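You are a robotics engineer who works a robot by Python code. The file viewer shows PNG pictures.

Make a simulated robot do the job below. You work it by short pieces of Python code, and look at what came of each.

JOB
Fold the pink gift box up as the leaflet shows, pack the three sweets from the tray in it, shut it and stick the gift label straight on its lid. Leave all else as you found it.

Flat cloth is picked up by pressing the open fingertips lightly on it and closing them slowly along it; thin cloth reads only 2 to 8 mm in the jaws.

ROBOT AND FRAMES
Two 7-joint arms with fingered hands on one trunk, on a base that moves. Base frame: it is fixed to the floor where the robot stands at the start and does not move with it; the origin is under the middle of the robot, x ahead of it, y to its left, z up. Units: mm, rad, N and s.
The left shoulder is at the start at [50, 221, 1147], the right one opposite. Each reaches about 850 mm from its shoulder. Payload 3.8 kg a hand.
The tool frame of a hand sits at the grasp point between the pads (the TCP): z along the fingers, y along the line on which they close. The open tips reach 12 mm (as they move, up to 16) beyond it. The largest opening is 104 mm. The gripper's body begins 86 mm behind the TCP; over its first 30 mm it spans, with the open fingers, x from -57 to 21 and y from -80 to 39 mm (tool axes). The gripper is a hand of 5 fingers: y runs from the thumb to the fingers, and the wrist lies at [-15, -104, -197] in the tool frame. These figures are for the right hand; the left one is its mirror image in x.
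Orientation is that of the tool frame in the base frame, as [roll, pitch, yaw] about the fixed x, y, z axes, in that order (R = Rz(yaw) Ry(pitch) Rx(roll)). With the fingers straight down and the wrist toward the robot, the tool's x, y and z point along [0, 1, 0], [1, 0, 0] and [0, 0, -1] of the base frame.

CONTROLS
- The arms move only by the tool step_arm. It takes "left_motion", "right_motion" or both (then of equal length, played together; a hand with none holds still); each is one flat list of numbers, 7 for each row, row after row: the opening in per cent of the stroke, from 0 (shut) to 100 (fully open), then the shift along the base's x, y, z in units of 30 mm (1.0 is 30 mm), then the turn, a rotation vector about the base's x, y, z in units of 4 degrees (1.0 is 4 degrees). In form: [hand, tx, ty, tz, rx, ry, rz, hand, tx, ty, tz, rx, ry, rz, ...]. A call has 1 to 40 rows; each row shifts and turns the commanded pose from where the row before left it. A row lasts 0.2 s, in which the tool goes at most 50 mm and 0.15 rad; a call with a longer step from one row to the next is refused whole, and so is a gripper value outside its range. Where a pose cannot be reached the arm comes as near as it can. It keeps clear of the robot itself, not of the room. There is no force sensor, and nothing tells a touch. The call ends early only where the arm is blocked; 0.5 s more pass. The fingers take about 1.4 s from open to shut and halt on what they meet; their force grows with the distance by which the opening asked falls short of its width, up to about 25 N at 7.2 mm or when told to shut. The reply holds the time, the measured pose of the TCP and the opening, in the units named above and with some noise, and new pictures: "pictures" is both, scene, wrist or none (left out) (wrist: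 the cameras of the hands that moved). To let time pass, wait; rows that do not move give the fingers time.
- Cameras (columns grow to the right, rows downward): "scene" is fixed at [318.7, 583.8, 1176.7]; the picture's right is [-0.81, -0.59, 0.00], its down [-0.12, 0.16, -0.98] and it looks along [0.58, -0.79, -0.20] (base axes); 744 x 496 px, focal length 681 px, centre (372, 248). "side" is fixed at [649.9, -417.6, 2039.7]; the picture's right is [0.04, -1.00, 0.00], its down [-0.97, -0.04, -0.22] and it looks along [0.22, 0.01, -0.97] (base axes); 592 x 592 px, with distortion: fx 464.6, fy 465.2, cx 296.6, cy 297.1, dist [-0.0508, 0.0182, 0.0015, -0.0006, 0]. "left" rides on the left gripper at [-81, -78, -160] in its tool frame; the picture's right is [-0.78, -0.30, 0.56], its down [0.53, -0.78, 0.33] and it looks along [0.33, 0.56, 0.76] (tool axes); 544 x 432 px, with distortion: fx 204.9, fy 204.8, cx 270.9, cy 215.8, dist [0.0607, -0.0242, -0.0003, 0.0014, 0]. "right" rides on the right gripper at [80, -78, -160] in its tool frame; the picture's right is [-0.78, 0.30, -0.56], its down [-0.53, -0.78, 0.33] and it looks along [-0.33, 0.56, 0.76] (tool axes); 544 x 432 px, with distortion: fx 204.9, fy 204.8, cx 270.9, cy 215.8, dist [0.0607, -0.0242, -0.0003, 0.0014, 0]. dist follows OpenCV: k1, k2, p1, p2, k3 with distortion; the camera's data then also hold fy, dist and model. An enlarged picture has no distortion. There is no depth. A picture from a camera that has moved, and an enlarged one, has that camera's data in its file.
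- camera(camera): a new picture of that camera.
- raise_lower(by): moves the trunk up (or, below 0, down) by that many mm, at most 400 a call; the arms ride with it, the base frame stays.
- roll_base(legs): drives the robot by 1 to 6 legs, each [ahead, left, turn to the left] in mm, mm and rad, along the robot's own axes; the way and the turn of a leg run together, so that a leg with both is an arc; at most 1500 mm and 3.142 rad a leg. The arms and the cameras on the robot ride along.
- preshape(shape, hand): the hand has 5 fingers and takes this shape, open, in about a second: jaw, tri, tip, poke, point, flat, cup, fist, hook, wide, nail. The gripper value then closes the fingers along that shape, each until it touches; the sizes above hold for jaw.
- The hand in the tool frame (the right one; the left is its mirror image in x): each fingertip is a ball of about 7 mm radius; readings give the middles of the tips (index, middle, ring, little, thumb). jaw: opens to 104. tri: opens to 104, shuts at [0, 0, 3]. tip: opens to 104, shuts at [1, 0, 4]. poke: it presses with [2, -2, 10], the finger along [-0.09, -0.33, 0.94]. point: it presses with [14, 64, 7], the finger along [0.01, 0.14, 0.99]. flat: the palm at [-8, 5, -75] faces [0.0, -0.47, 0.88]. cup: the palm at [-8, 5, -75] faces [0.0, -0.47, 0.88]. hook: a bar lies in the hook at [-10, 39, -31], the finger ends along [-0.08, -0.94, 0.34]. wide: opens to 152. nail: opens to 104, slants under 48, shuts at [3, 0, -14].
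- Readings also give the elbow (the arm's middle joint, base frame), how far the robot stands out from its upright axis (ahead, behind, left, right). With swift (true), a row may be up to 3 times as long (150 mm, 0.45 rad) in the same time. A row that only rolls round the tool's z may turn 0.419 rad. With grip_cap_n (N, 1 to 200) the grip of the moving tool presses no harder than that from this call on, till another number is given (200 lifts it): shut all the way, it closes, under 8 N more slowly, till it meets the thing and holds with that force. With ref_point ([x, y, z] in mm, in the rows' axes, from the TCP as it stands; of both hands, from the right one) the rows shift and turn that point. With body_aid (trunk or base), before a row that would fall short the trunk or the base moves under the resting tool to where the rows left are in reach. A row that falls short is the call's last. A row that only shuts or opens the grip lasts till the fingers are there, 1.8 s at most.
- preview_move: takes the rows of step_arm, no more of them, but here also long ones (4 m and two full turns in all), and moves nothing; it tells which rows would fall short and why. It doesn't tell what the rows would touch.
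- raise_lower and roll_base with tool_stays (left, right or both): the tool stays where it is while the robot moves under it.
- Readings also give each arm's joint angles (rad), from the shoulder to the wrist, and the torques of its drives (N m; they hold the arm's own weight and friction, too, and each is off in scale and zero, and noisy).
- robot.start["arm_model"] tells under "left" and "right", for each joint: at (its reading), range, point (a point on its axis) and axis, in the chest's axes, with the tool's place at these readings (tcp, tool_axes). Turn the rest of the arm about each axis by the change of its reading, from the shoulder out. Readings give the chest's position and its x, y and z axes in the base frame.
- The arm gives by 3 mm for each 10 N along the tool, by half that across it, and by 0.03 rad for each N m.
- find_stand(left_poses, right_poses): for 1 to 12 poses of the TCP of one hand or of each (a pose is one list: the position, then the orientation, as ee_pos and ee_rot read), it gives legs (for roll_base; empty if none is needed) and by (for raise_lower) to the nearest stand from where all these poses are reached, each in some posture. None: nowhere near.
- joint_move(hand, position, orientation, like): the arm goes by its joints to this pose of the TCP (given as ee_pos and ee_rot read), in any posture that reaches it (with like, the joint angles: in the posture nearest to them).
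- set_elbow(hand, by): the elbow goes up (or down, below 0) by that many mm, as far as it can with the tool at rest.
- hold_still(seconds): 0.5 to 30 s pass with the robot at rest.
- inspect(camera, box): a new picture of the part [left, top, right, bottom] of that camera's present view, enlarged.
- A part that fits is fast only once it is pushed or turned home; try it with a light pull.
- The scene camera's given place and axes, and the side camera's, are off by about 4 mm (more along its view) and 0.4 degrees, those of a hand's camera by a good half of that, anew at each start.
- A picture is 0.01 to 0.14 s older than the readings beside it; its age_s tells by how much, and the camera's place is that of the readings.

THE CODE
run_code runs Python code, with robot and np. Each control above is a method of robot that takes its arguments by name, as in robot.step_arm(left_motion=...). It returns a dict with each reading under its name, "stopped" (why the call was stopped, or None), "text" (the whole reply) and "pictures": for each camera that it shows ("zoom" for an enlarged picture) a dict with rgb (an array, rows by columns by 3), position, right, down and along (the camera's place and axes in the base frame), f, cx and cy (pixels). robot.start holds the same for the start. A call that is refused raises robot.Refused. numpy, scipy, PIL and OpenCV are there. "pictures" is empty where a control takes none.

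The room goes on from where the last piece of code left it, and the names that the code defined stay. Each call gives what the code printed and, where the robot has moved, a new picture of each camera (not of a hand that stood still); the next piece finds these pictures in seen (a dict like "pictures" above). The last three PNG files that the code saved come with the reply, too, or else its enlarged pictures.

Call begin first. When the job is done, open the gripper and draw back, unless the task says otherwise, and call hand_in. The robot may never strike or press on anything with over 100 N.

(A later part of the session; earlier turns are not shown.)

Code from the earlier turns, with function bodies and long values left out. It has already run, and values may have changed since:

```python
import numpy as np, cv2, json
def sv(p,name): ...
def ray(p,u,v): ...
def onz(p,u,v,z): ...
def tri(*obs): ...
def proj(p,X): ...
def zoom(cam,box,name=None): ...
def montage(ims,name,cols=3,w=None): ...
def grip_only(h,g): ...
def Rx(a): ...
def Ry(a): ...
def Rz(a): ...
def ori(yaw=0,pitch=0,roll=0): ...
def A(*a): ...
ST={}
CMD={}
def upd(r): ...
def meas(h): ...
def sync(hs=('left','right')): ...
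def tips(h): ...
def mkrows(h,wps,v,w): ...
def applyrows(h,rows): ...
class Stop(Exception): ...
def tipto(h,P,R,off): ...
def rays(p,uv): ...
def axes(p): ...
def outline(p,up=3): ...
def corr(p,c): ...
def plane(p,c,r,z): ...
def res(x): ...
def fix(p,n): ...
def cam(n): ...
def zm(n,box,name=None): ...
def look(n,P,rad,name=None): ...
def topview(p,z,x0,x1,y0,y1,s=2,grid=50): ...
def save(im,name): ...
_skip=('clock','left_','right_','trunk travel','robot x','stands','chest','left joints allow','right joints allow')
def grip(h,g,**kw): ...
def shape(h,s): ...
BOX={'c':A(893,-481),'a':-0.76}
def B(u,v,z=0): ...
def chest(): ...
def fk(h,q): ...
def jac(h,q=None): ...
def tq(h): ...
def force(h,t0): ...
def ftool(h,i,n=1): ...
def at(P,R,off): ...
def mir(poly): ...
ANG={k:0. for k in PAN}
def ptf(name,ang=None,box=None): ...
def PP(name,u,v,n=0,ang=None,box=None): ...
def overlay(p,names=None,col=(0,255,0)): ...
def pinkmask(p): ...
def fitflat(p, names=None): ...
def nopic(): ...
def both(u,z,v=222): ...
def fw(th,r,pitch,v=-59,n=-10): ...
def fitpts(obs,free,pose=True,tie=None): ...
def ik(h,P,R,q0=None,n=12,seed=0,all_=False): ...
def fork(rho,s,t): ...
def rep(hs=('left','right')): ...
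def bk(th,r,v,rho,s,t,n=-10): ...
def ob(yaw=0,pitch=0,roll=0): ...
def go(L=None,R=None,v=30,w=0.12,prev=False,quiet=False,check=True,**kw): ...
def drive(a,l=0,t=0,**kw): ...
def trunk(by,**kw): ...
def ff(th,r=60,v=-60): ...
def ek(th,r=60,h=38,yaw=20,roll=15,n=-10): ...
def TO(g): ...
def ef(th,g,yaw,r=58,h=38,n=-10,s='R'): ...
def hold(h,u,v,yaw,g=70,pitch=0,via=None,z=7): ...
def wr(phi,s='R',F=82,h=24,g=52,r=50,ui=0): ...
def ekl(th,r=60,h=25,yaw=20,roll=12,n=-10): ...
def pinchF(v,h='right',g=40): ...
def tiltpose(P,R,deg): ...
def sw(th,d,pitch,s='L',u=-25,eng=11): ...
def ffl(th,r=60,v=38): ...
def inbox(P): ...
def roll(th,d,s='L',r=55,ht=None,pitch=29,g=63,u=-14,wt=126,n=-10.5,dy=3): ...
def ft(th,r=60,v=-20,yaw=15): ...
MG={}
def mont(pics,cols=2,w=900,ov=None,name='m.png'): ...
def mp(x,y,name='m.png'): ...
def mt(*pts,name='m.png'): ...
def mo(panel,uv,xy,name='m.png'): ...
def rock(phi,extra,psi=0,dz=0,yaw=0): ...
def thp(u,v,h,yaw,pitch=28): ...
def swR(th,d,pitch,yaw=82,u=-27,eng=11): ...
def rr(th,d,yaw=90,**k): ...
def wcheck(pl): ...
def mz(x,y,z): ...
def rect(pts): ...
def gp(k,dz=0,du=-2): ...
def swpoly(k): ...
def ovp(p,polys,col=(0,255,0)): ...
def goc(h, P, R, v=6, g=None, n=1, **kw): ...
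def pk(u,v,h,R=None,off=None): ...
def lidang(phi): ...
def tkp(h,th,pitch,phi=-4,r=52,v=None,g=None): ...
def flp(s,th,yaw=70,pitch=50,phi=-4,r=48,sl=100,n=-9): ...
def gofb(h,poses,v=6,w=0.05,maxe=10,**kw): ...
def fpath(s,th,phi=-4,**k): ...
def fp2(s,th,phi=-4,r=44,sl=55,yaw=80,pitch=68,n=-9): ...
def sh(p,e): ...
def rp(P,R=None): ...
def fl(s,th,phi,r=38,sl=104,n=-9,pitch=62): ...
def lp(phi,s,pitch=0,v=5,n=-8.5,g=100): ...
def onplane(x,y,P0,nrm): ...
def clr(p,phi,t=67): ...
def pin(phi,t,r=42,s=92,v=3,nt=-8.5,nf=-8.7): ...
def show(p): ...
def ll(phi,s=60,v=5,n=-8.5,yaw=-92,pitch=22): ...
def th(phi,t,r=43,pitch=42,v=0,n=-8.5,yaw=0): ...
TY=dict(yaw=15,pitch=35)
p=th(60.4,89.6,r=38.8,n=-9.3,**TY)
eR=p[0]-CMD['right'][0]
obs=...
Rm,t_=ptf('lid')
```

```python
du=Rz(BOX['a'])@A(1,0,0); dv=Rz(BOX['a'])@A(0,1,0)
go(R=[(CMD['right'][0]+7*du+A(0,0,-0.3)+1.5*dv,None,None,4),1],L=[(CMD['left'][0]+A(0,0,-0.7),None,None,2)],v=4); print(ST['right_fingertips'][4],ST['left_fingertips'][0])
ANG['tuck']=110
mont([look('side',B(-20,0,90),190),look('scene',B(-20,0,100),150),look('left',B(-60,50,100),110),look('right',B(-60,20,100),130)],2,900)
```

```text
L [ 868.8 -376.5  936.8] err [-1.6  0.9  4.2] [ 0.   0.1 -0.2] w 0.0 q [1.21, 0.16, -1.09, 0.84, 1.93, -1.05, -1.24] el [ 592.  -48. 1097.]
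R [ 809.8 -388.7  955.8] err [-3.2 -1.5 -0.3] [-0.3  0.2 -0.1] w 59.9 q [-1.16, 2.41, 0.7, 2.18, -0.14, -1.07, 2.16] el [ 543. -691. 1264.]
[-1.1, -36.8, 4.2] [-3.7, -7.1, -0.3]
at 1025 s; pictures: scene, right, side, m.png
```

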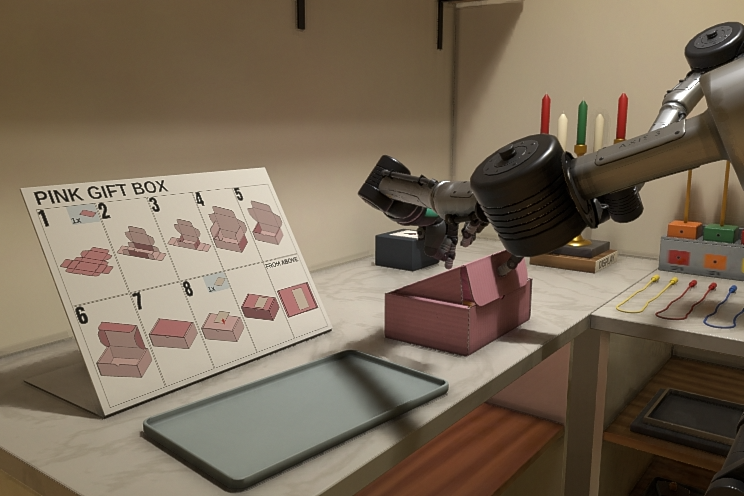

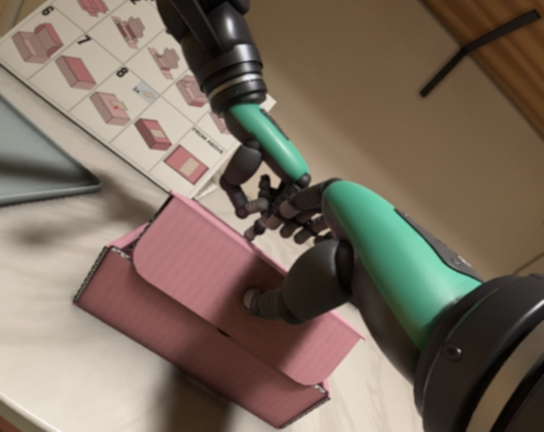

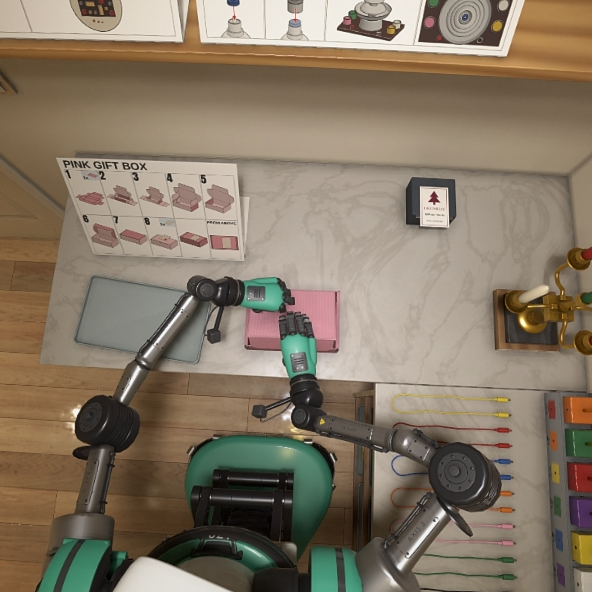

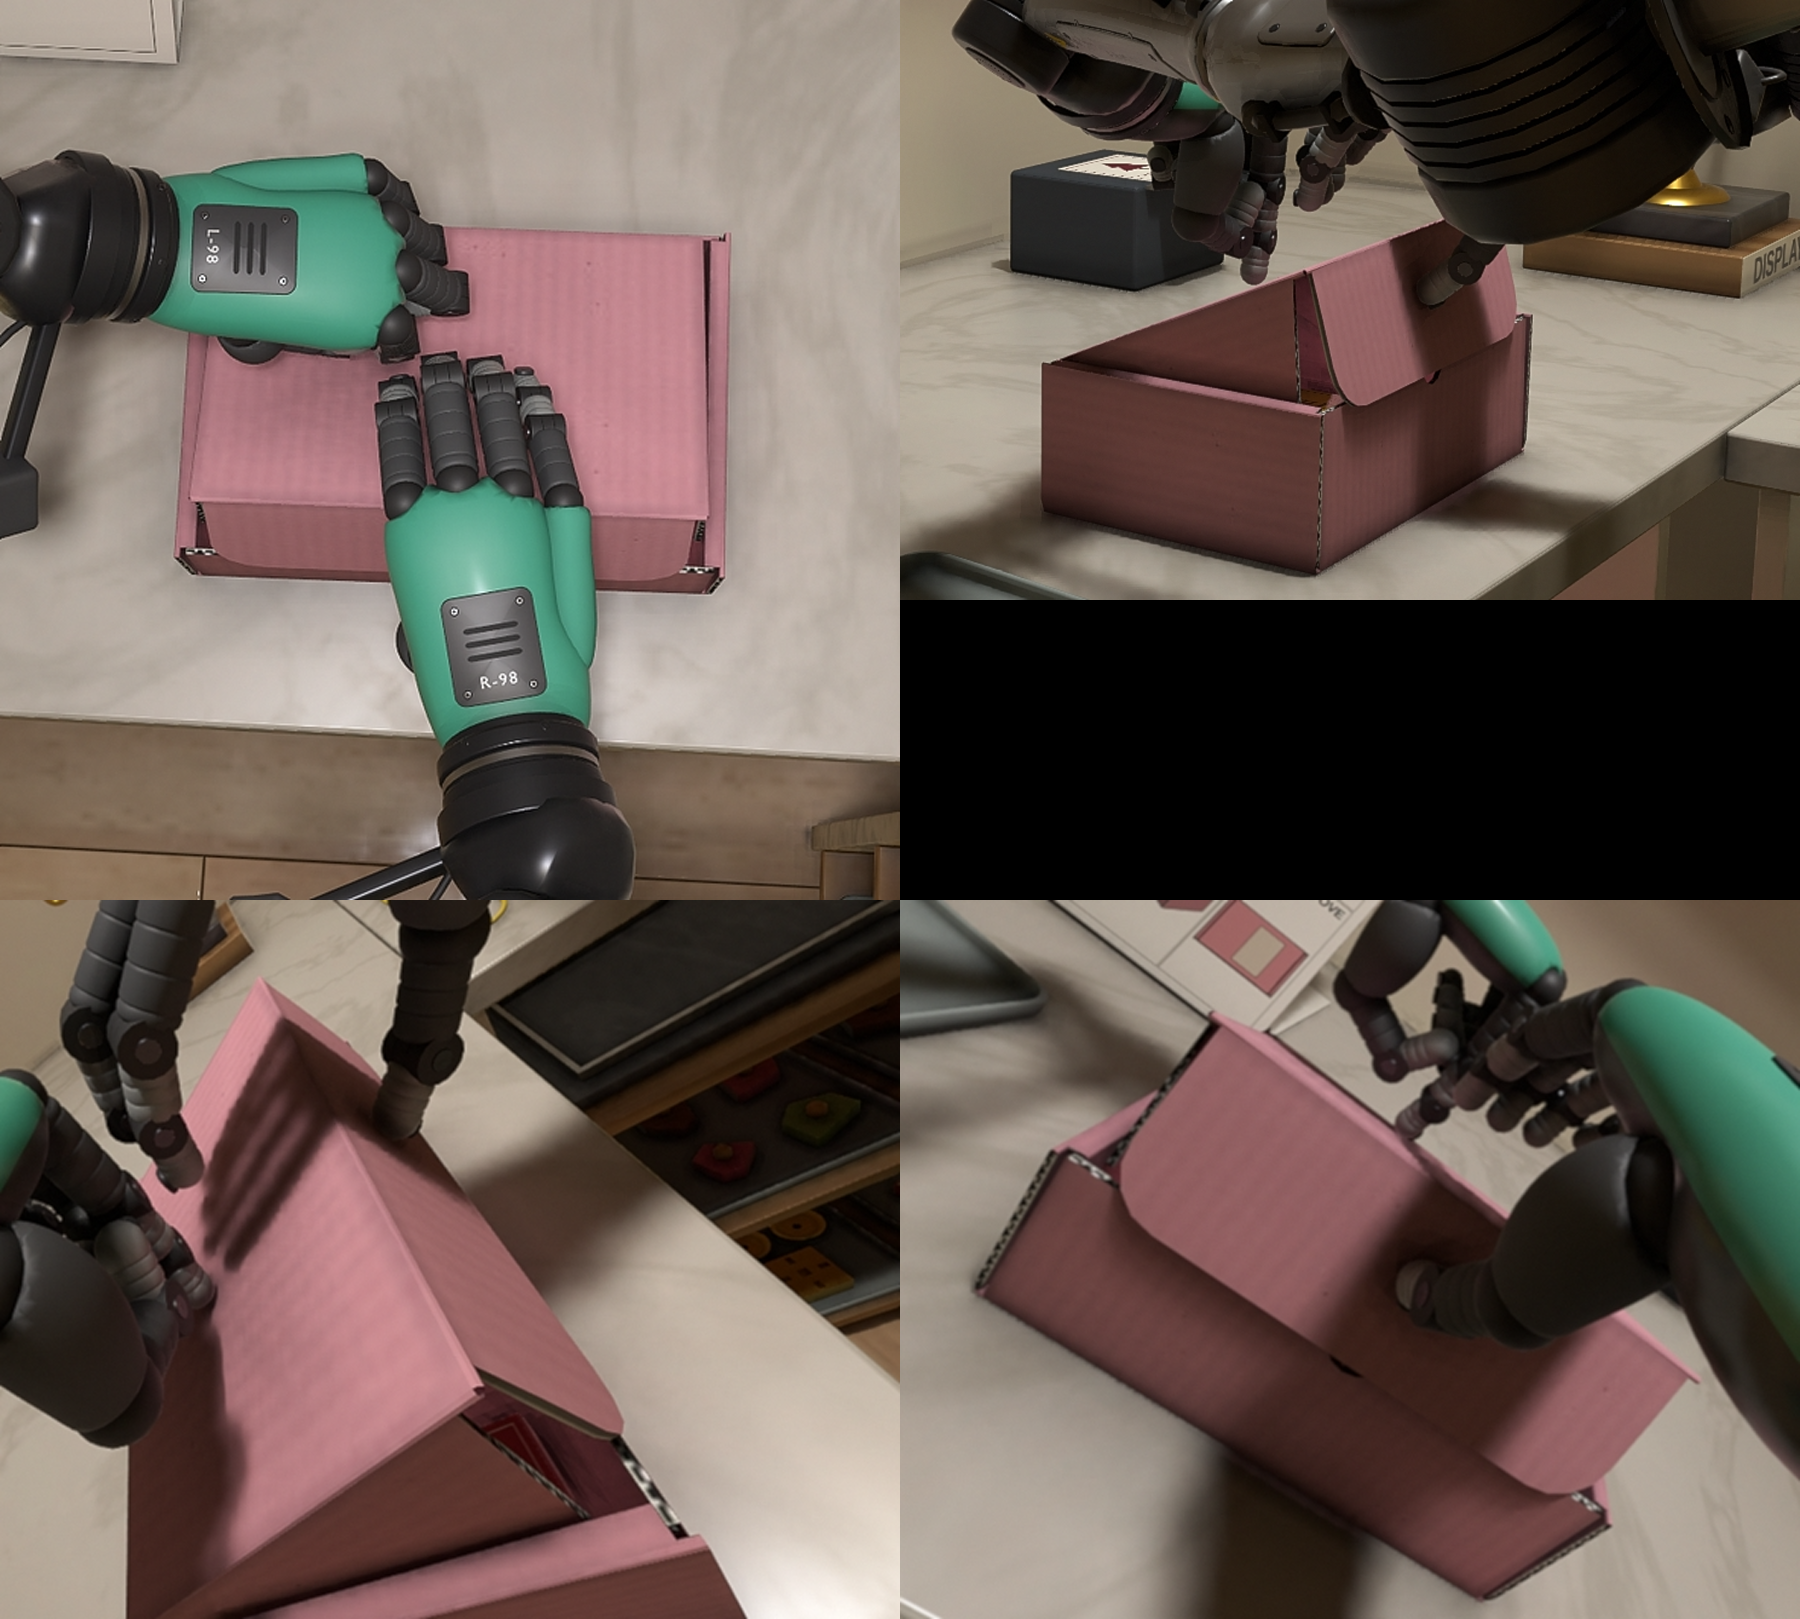

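```python
go(R=[(CMD['right'][0]-25*du+A(0,0,5),None),1],v=6,quiet=True)
go(R=[(CMD['right'][0]-15*du+A(0,0,30),None),(B(-70,-40,225),ob(15,25))],L=[(CMD['left'][0]+A(0,0,25),None,None,4),(CMD['left'][0]+A(0,10,80),None),(B(-30,170,230),ob(-70,30))],v=14)
go(R=[(B(-20,-190,230),ob(50,22))],v=25)
mont([look('side',B(-20,0,90),190),look('scene',B(-20,0,100),150),look('left',B(0,0,100),150),look('right',B(0,0,100),150)],2,900)
```

```text
L [ 821.7 -228.  1050.1] err [-1.8  0.2  1.6] [ 0.2  0.1 -0.2] w 0.0 q [1.06, 0.83, -0.9, 1.68, 1.95, -0.86, -0.81] el [ 510.  137. 1107.]
R [ 774.1 -437.5 1043.2] err [-0.1 -1.3 -0.3] [-0.2 -0.2 -0.1] w 56.9 q [-0.62, 2.16, 0.53, 2.39, 0.36, -0.81, 1.8] el [ 453. -742. 1328.]
R [ 816.8 -590.7 1048.8] err [-0.6 -2.4  0.3] [0.1 0.1 0.1] w 56.9 q [-0.39, 2.2, 0.01, 1.73, 0.39, 0.58, 1.37] el [ 425. -745. 1348.]
at 1033 s; pictures: scene, right, left, side, m.png
```

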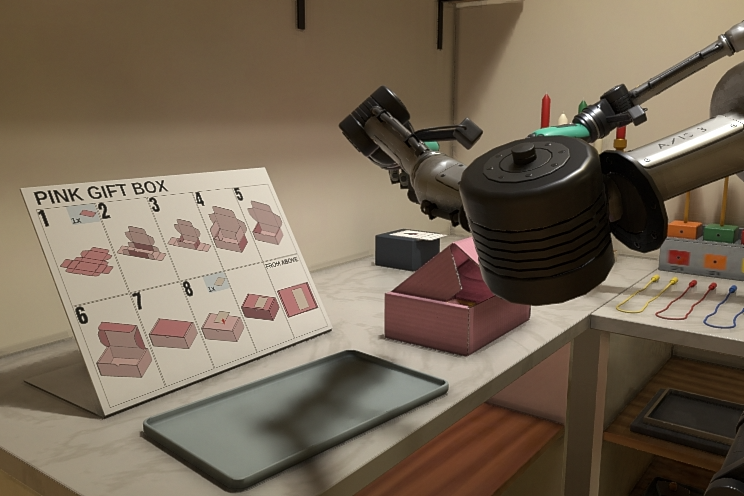

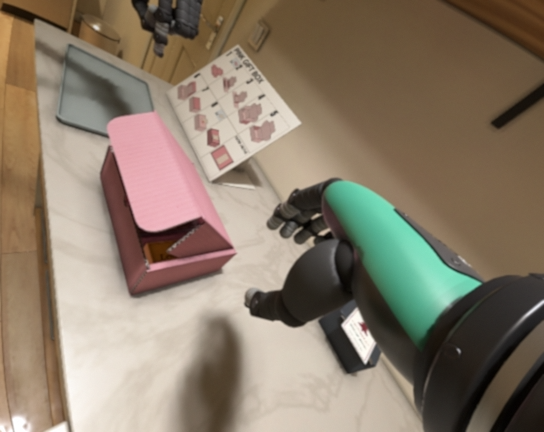

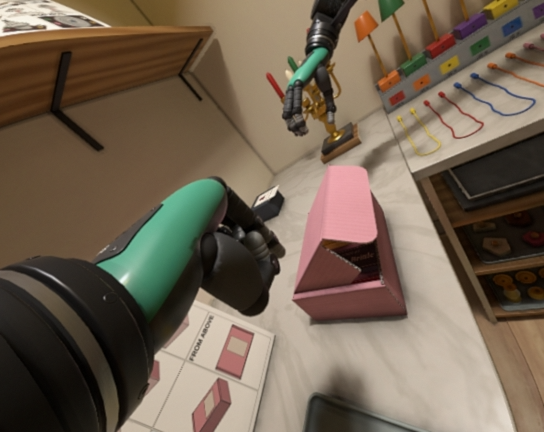

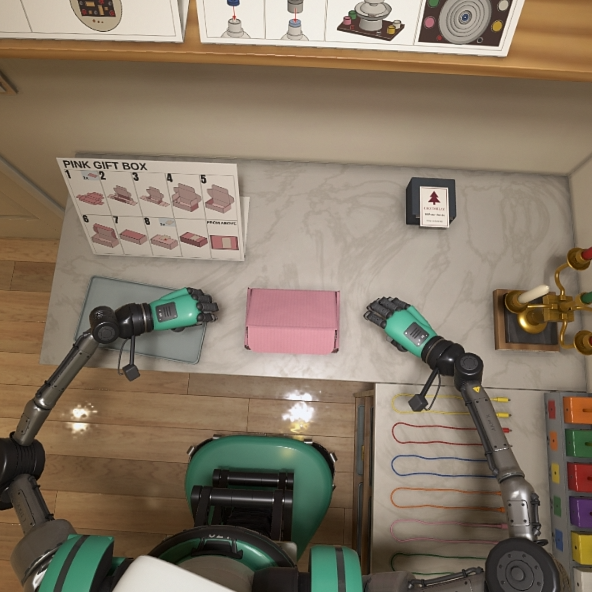

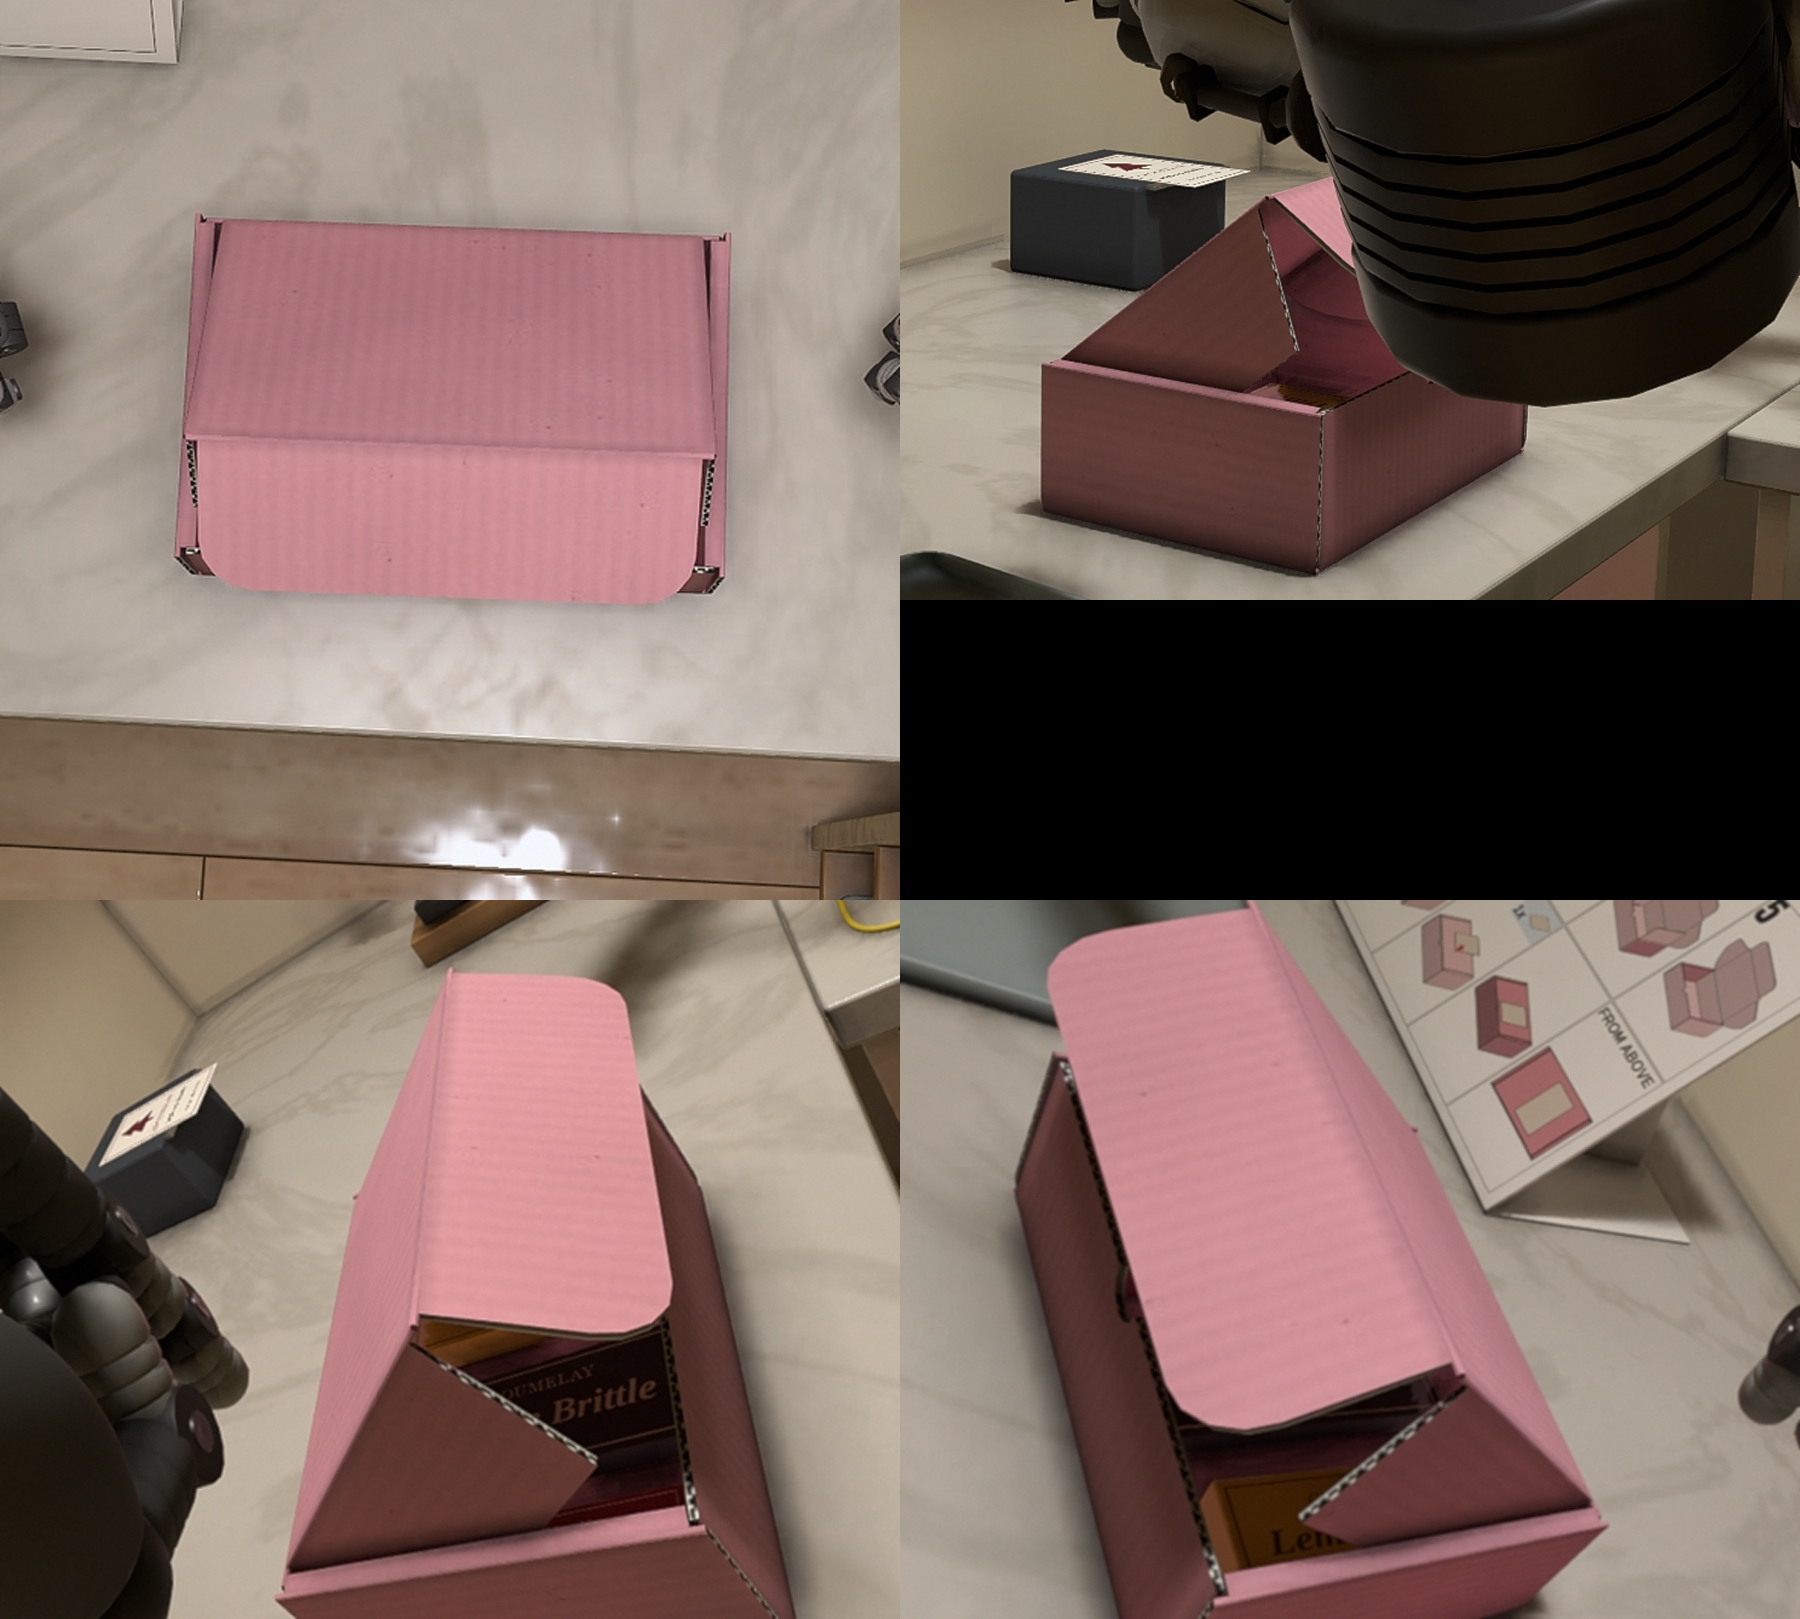

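```python
obs=[mo('lid',(292.5,104.5),(185,437)),mo('lid',(292.5,-104.5),(714,456)),mo('F',(-147,-113),(716,570)),mo('F',(-147,113),(183,551)),mo('base',(-74.5,-116),(712,592)),mo('base',(-74.5,116),(193,573)),mo('oR',(75.5,-188),(729,234)),mo('oL',(75.5,188),(199,215)),mo('lid',(147.5,-104.5),(704,238)),mo('lid',(147.5,104.5),(224,221)),
mo('tuck',(359.5,80),(243,590)),mo('tuck',(359.5,-80),(649,605)),
mo('lid',(292.5,104.5),(1268,200)),mo('F',(-147,113),(1321,413)),mo('base',(-74.5,116),(1316,573)),
mo('lid',(292.5,104.5),(414,1326)),mo('tuck',(359.5,80),(672,1280)),mo('F',(-147,113),(693,1523)),mo('lid',(292.5,-104.5),(450,970)),
mo('lid',(292.5,-104.5),(1460,1374)),mo('tuck',(359.5,-80),(1166,1383)),mo('F',(-147,-113),(1219,1594)),mo('F',(-147,113),(1063,1058))]
fitpts(obs,['lid','tuck','F','K'])
print(inbox(PP('lid',147.5,0)),inbox(PP('F',-147,50,1.5)),inbox(PP('tuck',359.5,0,-1.5)))
grip('right',100); shape('right','poke'); grip('right',0)
grip('left',100); shape('left','jaw'); grip('left',55)
print(ST['left_fingertips'],ST['right_fingertips'])
drive(60)
nopic()
```

```text
box [ 855.2 -399. ] 0.1 {'lid': 47.7, 'tuck': 72.0, 'F': 91.7, 'K': 91.8} res [0.6 0.7 0.6 1.2 1.7 1.6 0.9 0.2 1.3 0.7 1.9 2.1 1.2 2.6 1.2 0.8 0.3 0.9 0.3 0.7 1.4 1.1 3.3]
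[72.2 -0.  74.5] [-70.9  50.   73.9] [-96.    0.  134.8]
[[-6.4, 34.1, 4.4], [11.7, 35.3, 4.3], [27.5, 36.5, -0.2], [42.6, 38.8, -12.7], [-0.5, -34.3, 2.5]] [[2.0, 0.2, 2.6], [-9.8, -4.2, -47.0], [-25.2, -7.0, -54.7], [-36.9, -8.6, -61.8], [6.2, -3.1, -41.0]]
None [348.5, -285.2, -0.002]
at 1044 s; pictures: scene, right, left, side, a.png
```

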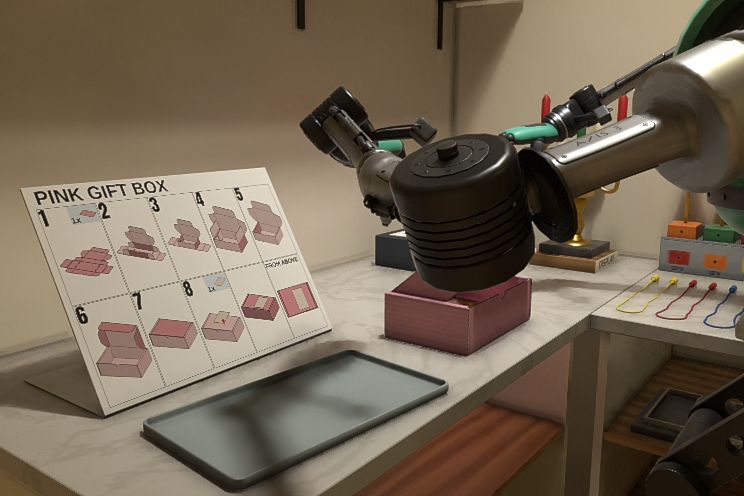

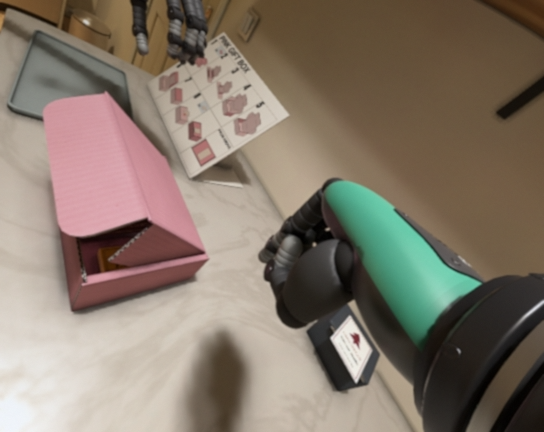

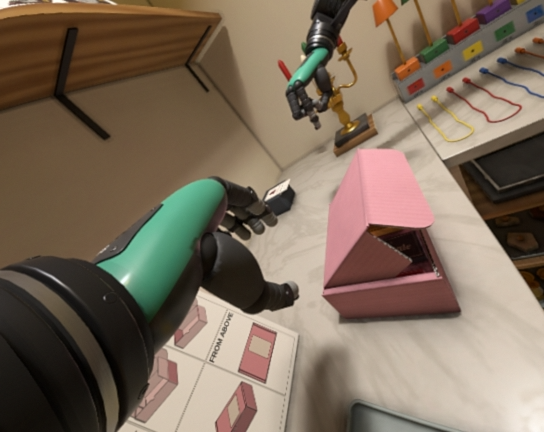

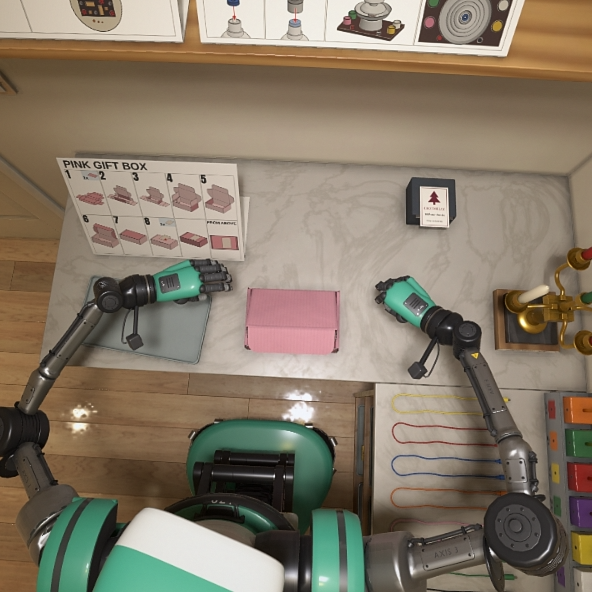

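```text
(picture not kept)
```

```python
from scipy.optimize import brentq
TH=A(-0.5,-34.3,2.5); IX=A(-6.4,34.1,4.4)
def pl(phi,t,r=45,gap=5,v=0,n=-8.5,yaw=-12,pitch=None):
    a={'lid':lidang(phi),'tuck':t}; T=PP('tuck',292.5+r,v,n,a); Rm,t_=ptf('lid',a)
    f=lambda p:(Rm.T@(T+ob(yaw,p)@(IX-TH)-t_))[2]+8.5+gap
    p=brentq(f,-30,60) if pitch is None else pitch; R=ob(yaw,p); return (at(T,R,TH),R)
for a in [(50,72,45,6),(52,90,45,6),(52,111,45,5),(60,111,45,2),(66,109,45,0)]:
    p=pl(*a); print(a,inbox(p[0]),round(np.degrees(np.arcsin(p[1][2,1])),1))
Rk=ob(86,22)
Rs=[rp(B(105,-70,200),ob(78,22)),rp(B(108,0,110),Rk),rp(B(100,0,58),Rk),rp(B(82,0,58),Rk)]
wcheck(Rs)
Ls=[(B(-40,80,250),ob(-40,15)),(pl(50,72,45,6)[0]+A(0,0,45),pl(50,72,45,6)[1])]
go(R=Rs,prev=True)
go(L=Ls+[pl(*a) for a in [(50,72,45,6),(52,90,45,6),(52,111,45,5),(60,111,45,2),(66,109,45,0)]],prev=True)
nopic()
```

```text
(50, 72, 45, 6) [-50.1  -6.2 163.5] 17.1
(52, 90, 45, 6) [-47.5  -5.6 151.2] 26.8
(52, 111, 45, 5) [-33.9  -5.7 140. ] 25.1
(60, 111, 45, 2) [-40.2  -5.6 122. ] 27.8
(66, 109, 45, 0) [-45.   -5.4 109.1] 30.9
[105.9 -74.6 202.2] W [ 940.9 -643.  1164.4] 259.0 ()
[109.5  -4.5 112.2] W [ 968.2 -574.  1074.4] 332.0 ()
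[101.5  -4.5  60.2] W [ 960.2 -574.1 1022.4] 330.0 ()
[83.5 -4.5 60.2] W [ 942.2 -574.1 1022.4] 326.0 ()
12 rows: right hand would fall short: row 6, 7, 8, 9, 10, 11 (row 6: joint 1, 2 at its end (1 is at the shoulder); short by 29.0 mm and 0.035 rad; another posture of the arm reaches the last pose; with body_aid the robot looks for a place from which the rows are in reach)
18 rows: every row is in reach
at 1044 s; pictures: scene, side, a.png
```

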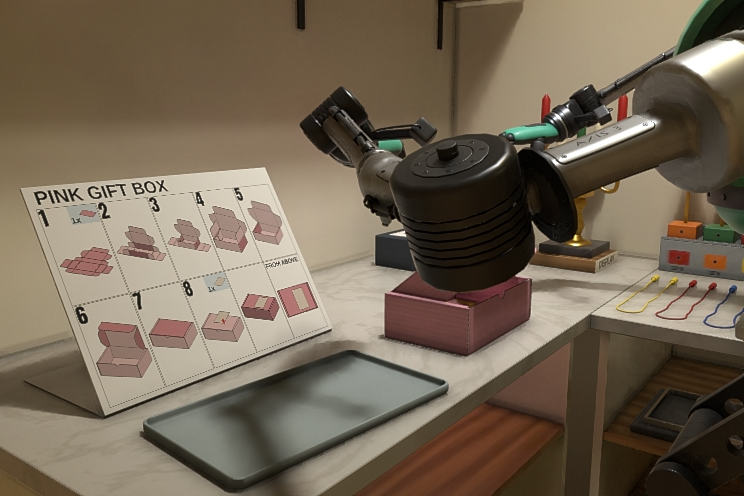

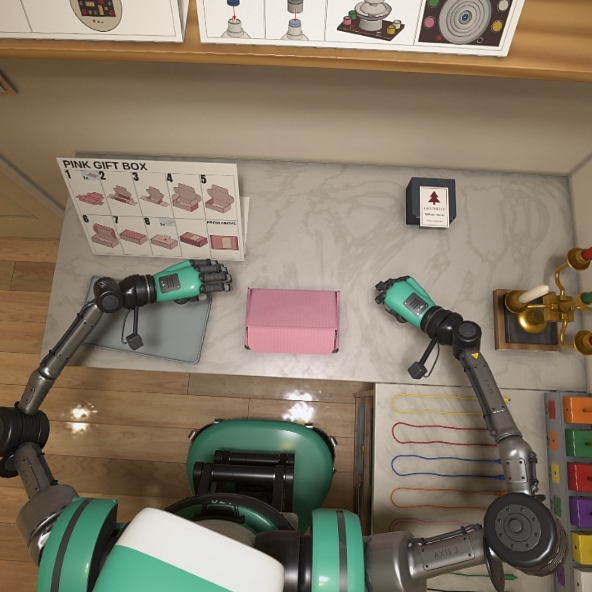

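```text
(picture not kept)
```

```python
go(R=[rp(B(60,-130,215),ob(66,28))],v=20)
r=upd(robot.set_elbow(hand='right',by=-300)); print(r['stopped'],[l for l in r['text'].split('\n') if not l.startswith(_skip)]); sync(['right']); rep(['right'])
go(R=Rs,prev=True)
nopic()
```

```text
R [ 916.9 -533.4 1035.3] err [1.6 0.3 0. ] [ 0.1 -0.1  0.1] w 0.0 q [-0.86, 2.31, 0.38, 1.37, 0.45, 0.93, 1.23] el [ 559. -717. 1308.]
None ['right hand out of reach, approached as far as the arm can: row 1']
R [ 914.9 -533.  1035.4] err [0. 0. 0.] [0. 0. 0.] w 0.0 q [-1.12, 2.1, 0.89, 1.37, -0.07, 0.87, 1.53] el [ 541. -749. 1253.]
10 rows: right hand would fall short: row 4, 5, 6, 7, 8, 9 (row 4: joint 1, 2 at its end (1 is at the shoulder); short by 29.0 mm and 0.035 rad; another posture of the arm reaches the last pose; with body_aid the robot looks for a place from which the rows are in reach)
at 1047 s; pictures: scene, right, side, a.png
```

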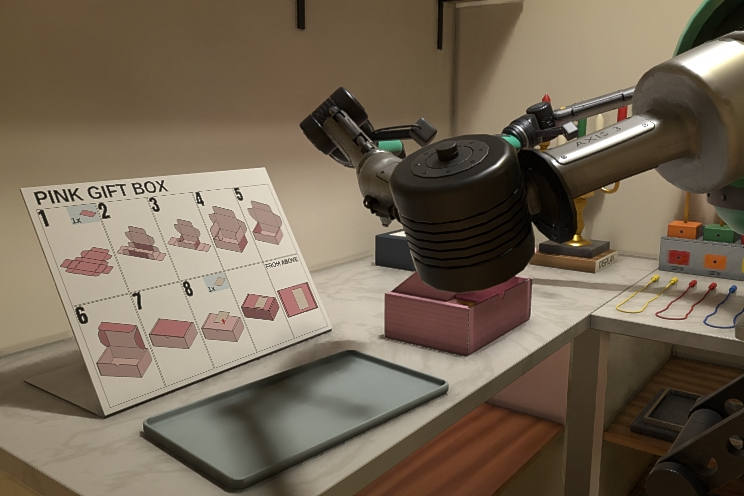

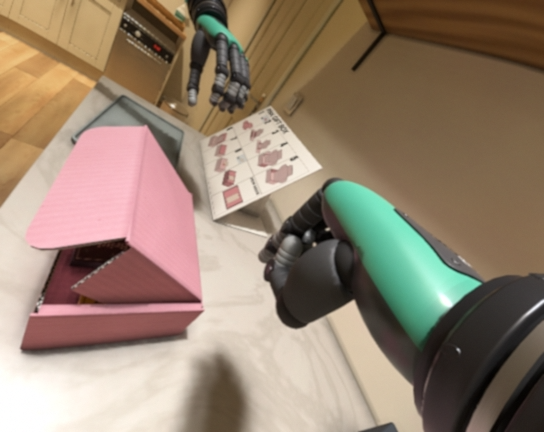

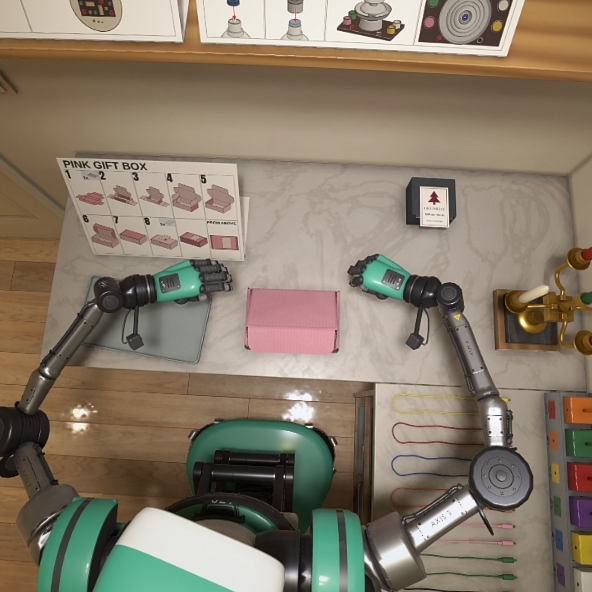

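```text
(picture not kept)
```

```python
p=(B(-100,-200,230),ob(58,40)); wcheck([p])
go(R=[p],v=25)
r=upd(robot.set_elbow(hand='right',by=-330)); print(r['stopped'],[l for l in r['text'].split('\n') if not l.startswith(_skip)]); sync(['right']); rep(['right'])
go(R=[rp(B(30,-150,215),ob(66,30))]+Rs,prev=True)
nopic()
```

```text
[-100. -200.  230.] W [ 659.5 -782.3 1132.6] 249.0 ()
R [ 757.8 -599.5 1049.3] err [ 2.1 -0.3  0.8] [ 0.1 -0.3 -0.1] w 0.0 q [-0.72, 1.2, 0.76, 1.94, -0.56, 0.94, 1.76] el [ 331. -786. 1134.]
None ['right hand out of reach, approached as far as the arm can: row 1']
R [ 758.2 -599.8 1048.8] err [0. 0. 0.] [0. 0. 0.] w 0.0 q [0.2, 0.37, 0.68, 1.94, -1.47, 1.72, 2.24] el [ 435. -631.  948.]
16 rows: every row is in reach
at 1051 s; pictures: scene, right, side, a.png
```

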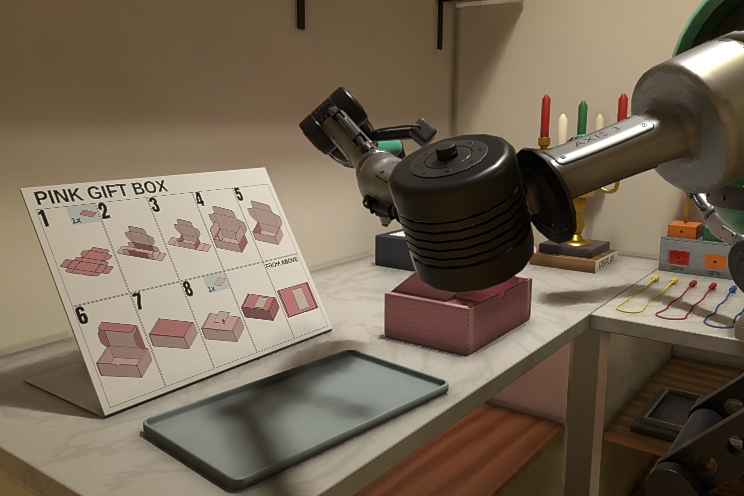

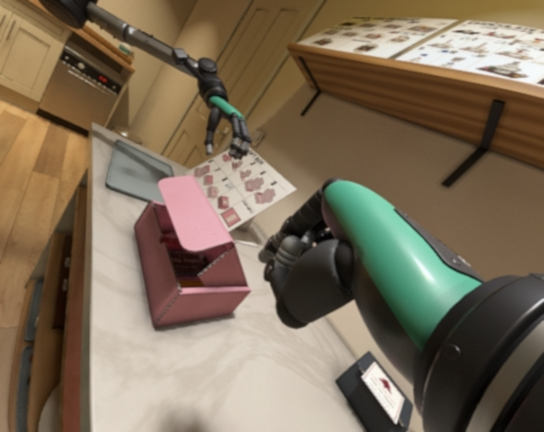

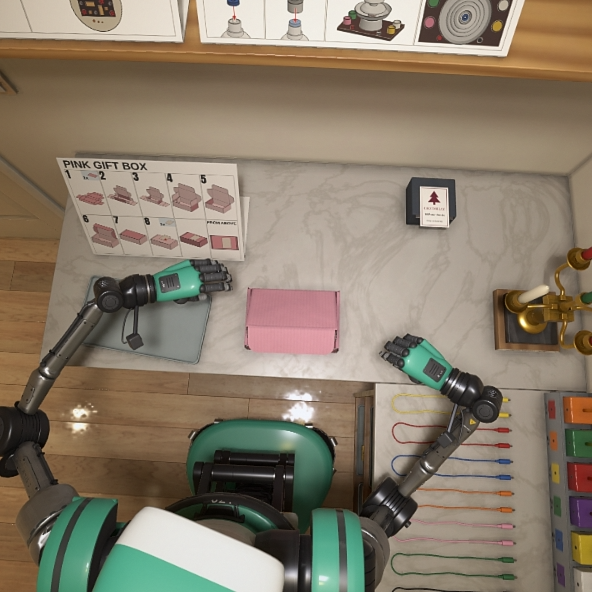

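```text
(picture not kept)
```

```python
go(R=[rp(B(30,-150,215),ob(66,30))]+Rs[:2],L=Ls,v=22)
go(R=[Rs[2],1],v=12)
print(inbox(tips('right')[0]),inbox(tips('right')[4]))
mont([look('side',B(0,0,90),190),look('scene',B(0,0,100),150),look('left',B(-40,0,100),150),look('right',B(0,-30,100),150)],2,900,ov=['F','lid','tuck'])
```

```text
L [ 803.  -407.3 1025.7] err [-2.1 -2.  -1.3] [ 0.2 -0.3 -0.1] w 57.2 q [1.3, 0.2, -1.37, 1.94, 0.35, -1.63, 1.31] el [ 656.  -38. 1114.]
R [ 963.9 -402.2  931.1] err [-0.8  1.   0.4] [-0.   0.1 -0.2] w 0.0 q [1.08, 0.2, -0.23, 0.67, -1.81, 1.57, 1.67] el [ 638. -563. 1077.]
R [ 956.2 -402.9  879.3] err [-0.5  0.3  0.6] [-0.   0.1 -0.2] w 0.0 q [1.04, 0.19, -0.25, 0.58, -1.8, 1.51, 1.55] el [ 638. -558. 1067.]
[99.1 -2.9 58.5] [ 93.5 -21.9  97.7]
at 1057 s; pictures: scene, right, left, side, m.png
```

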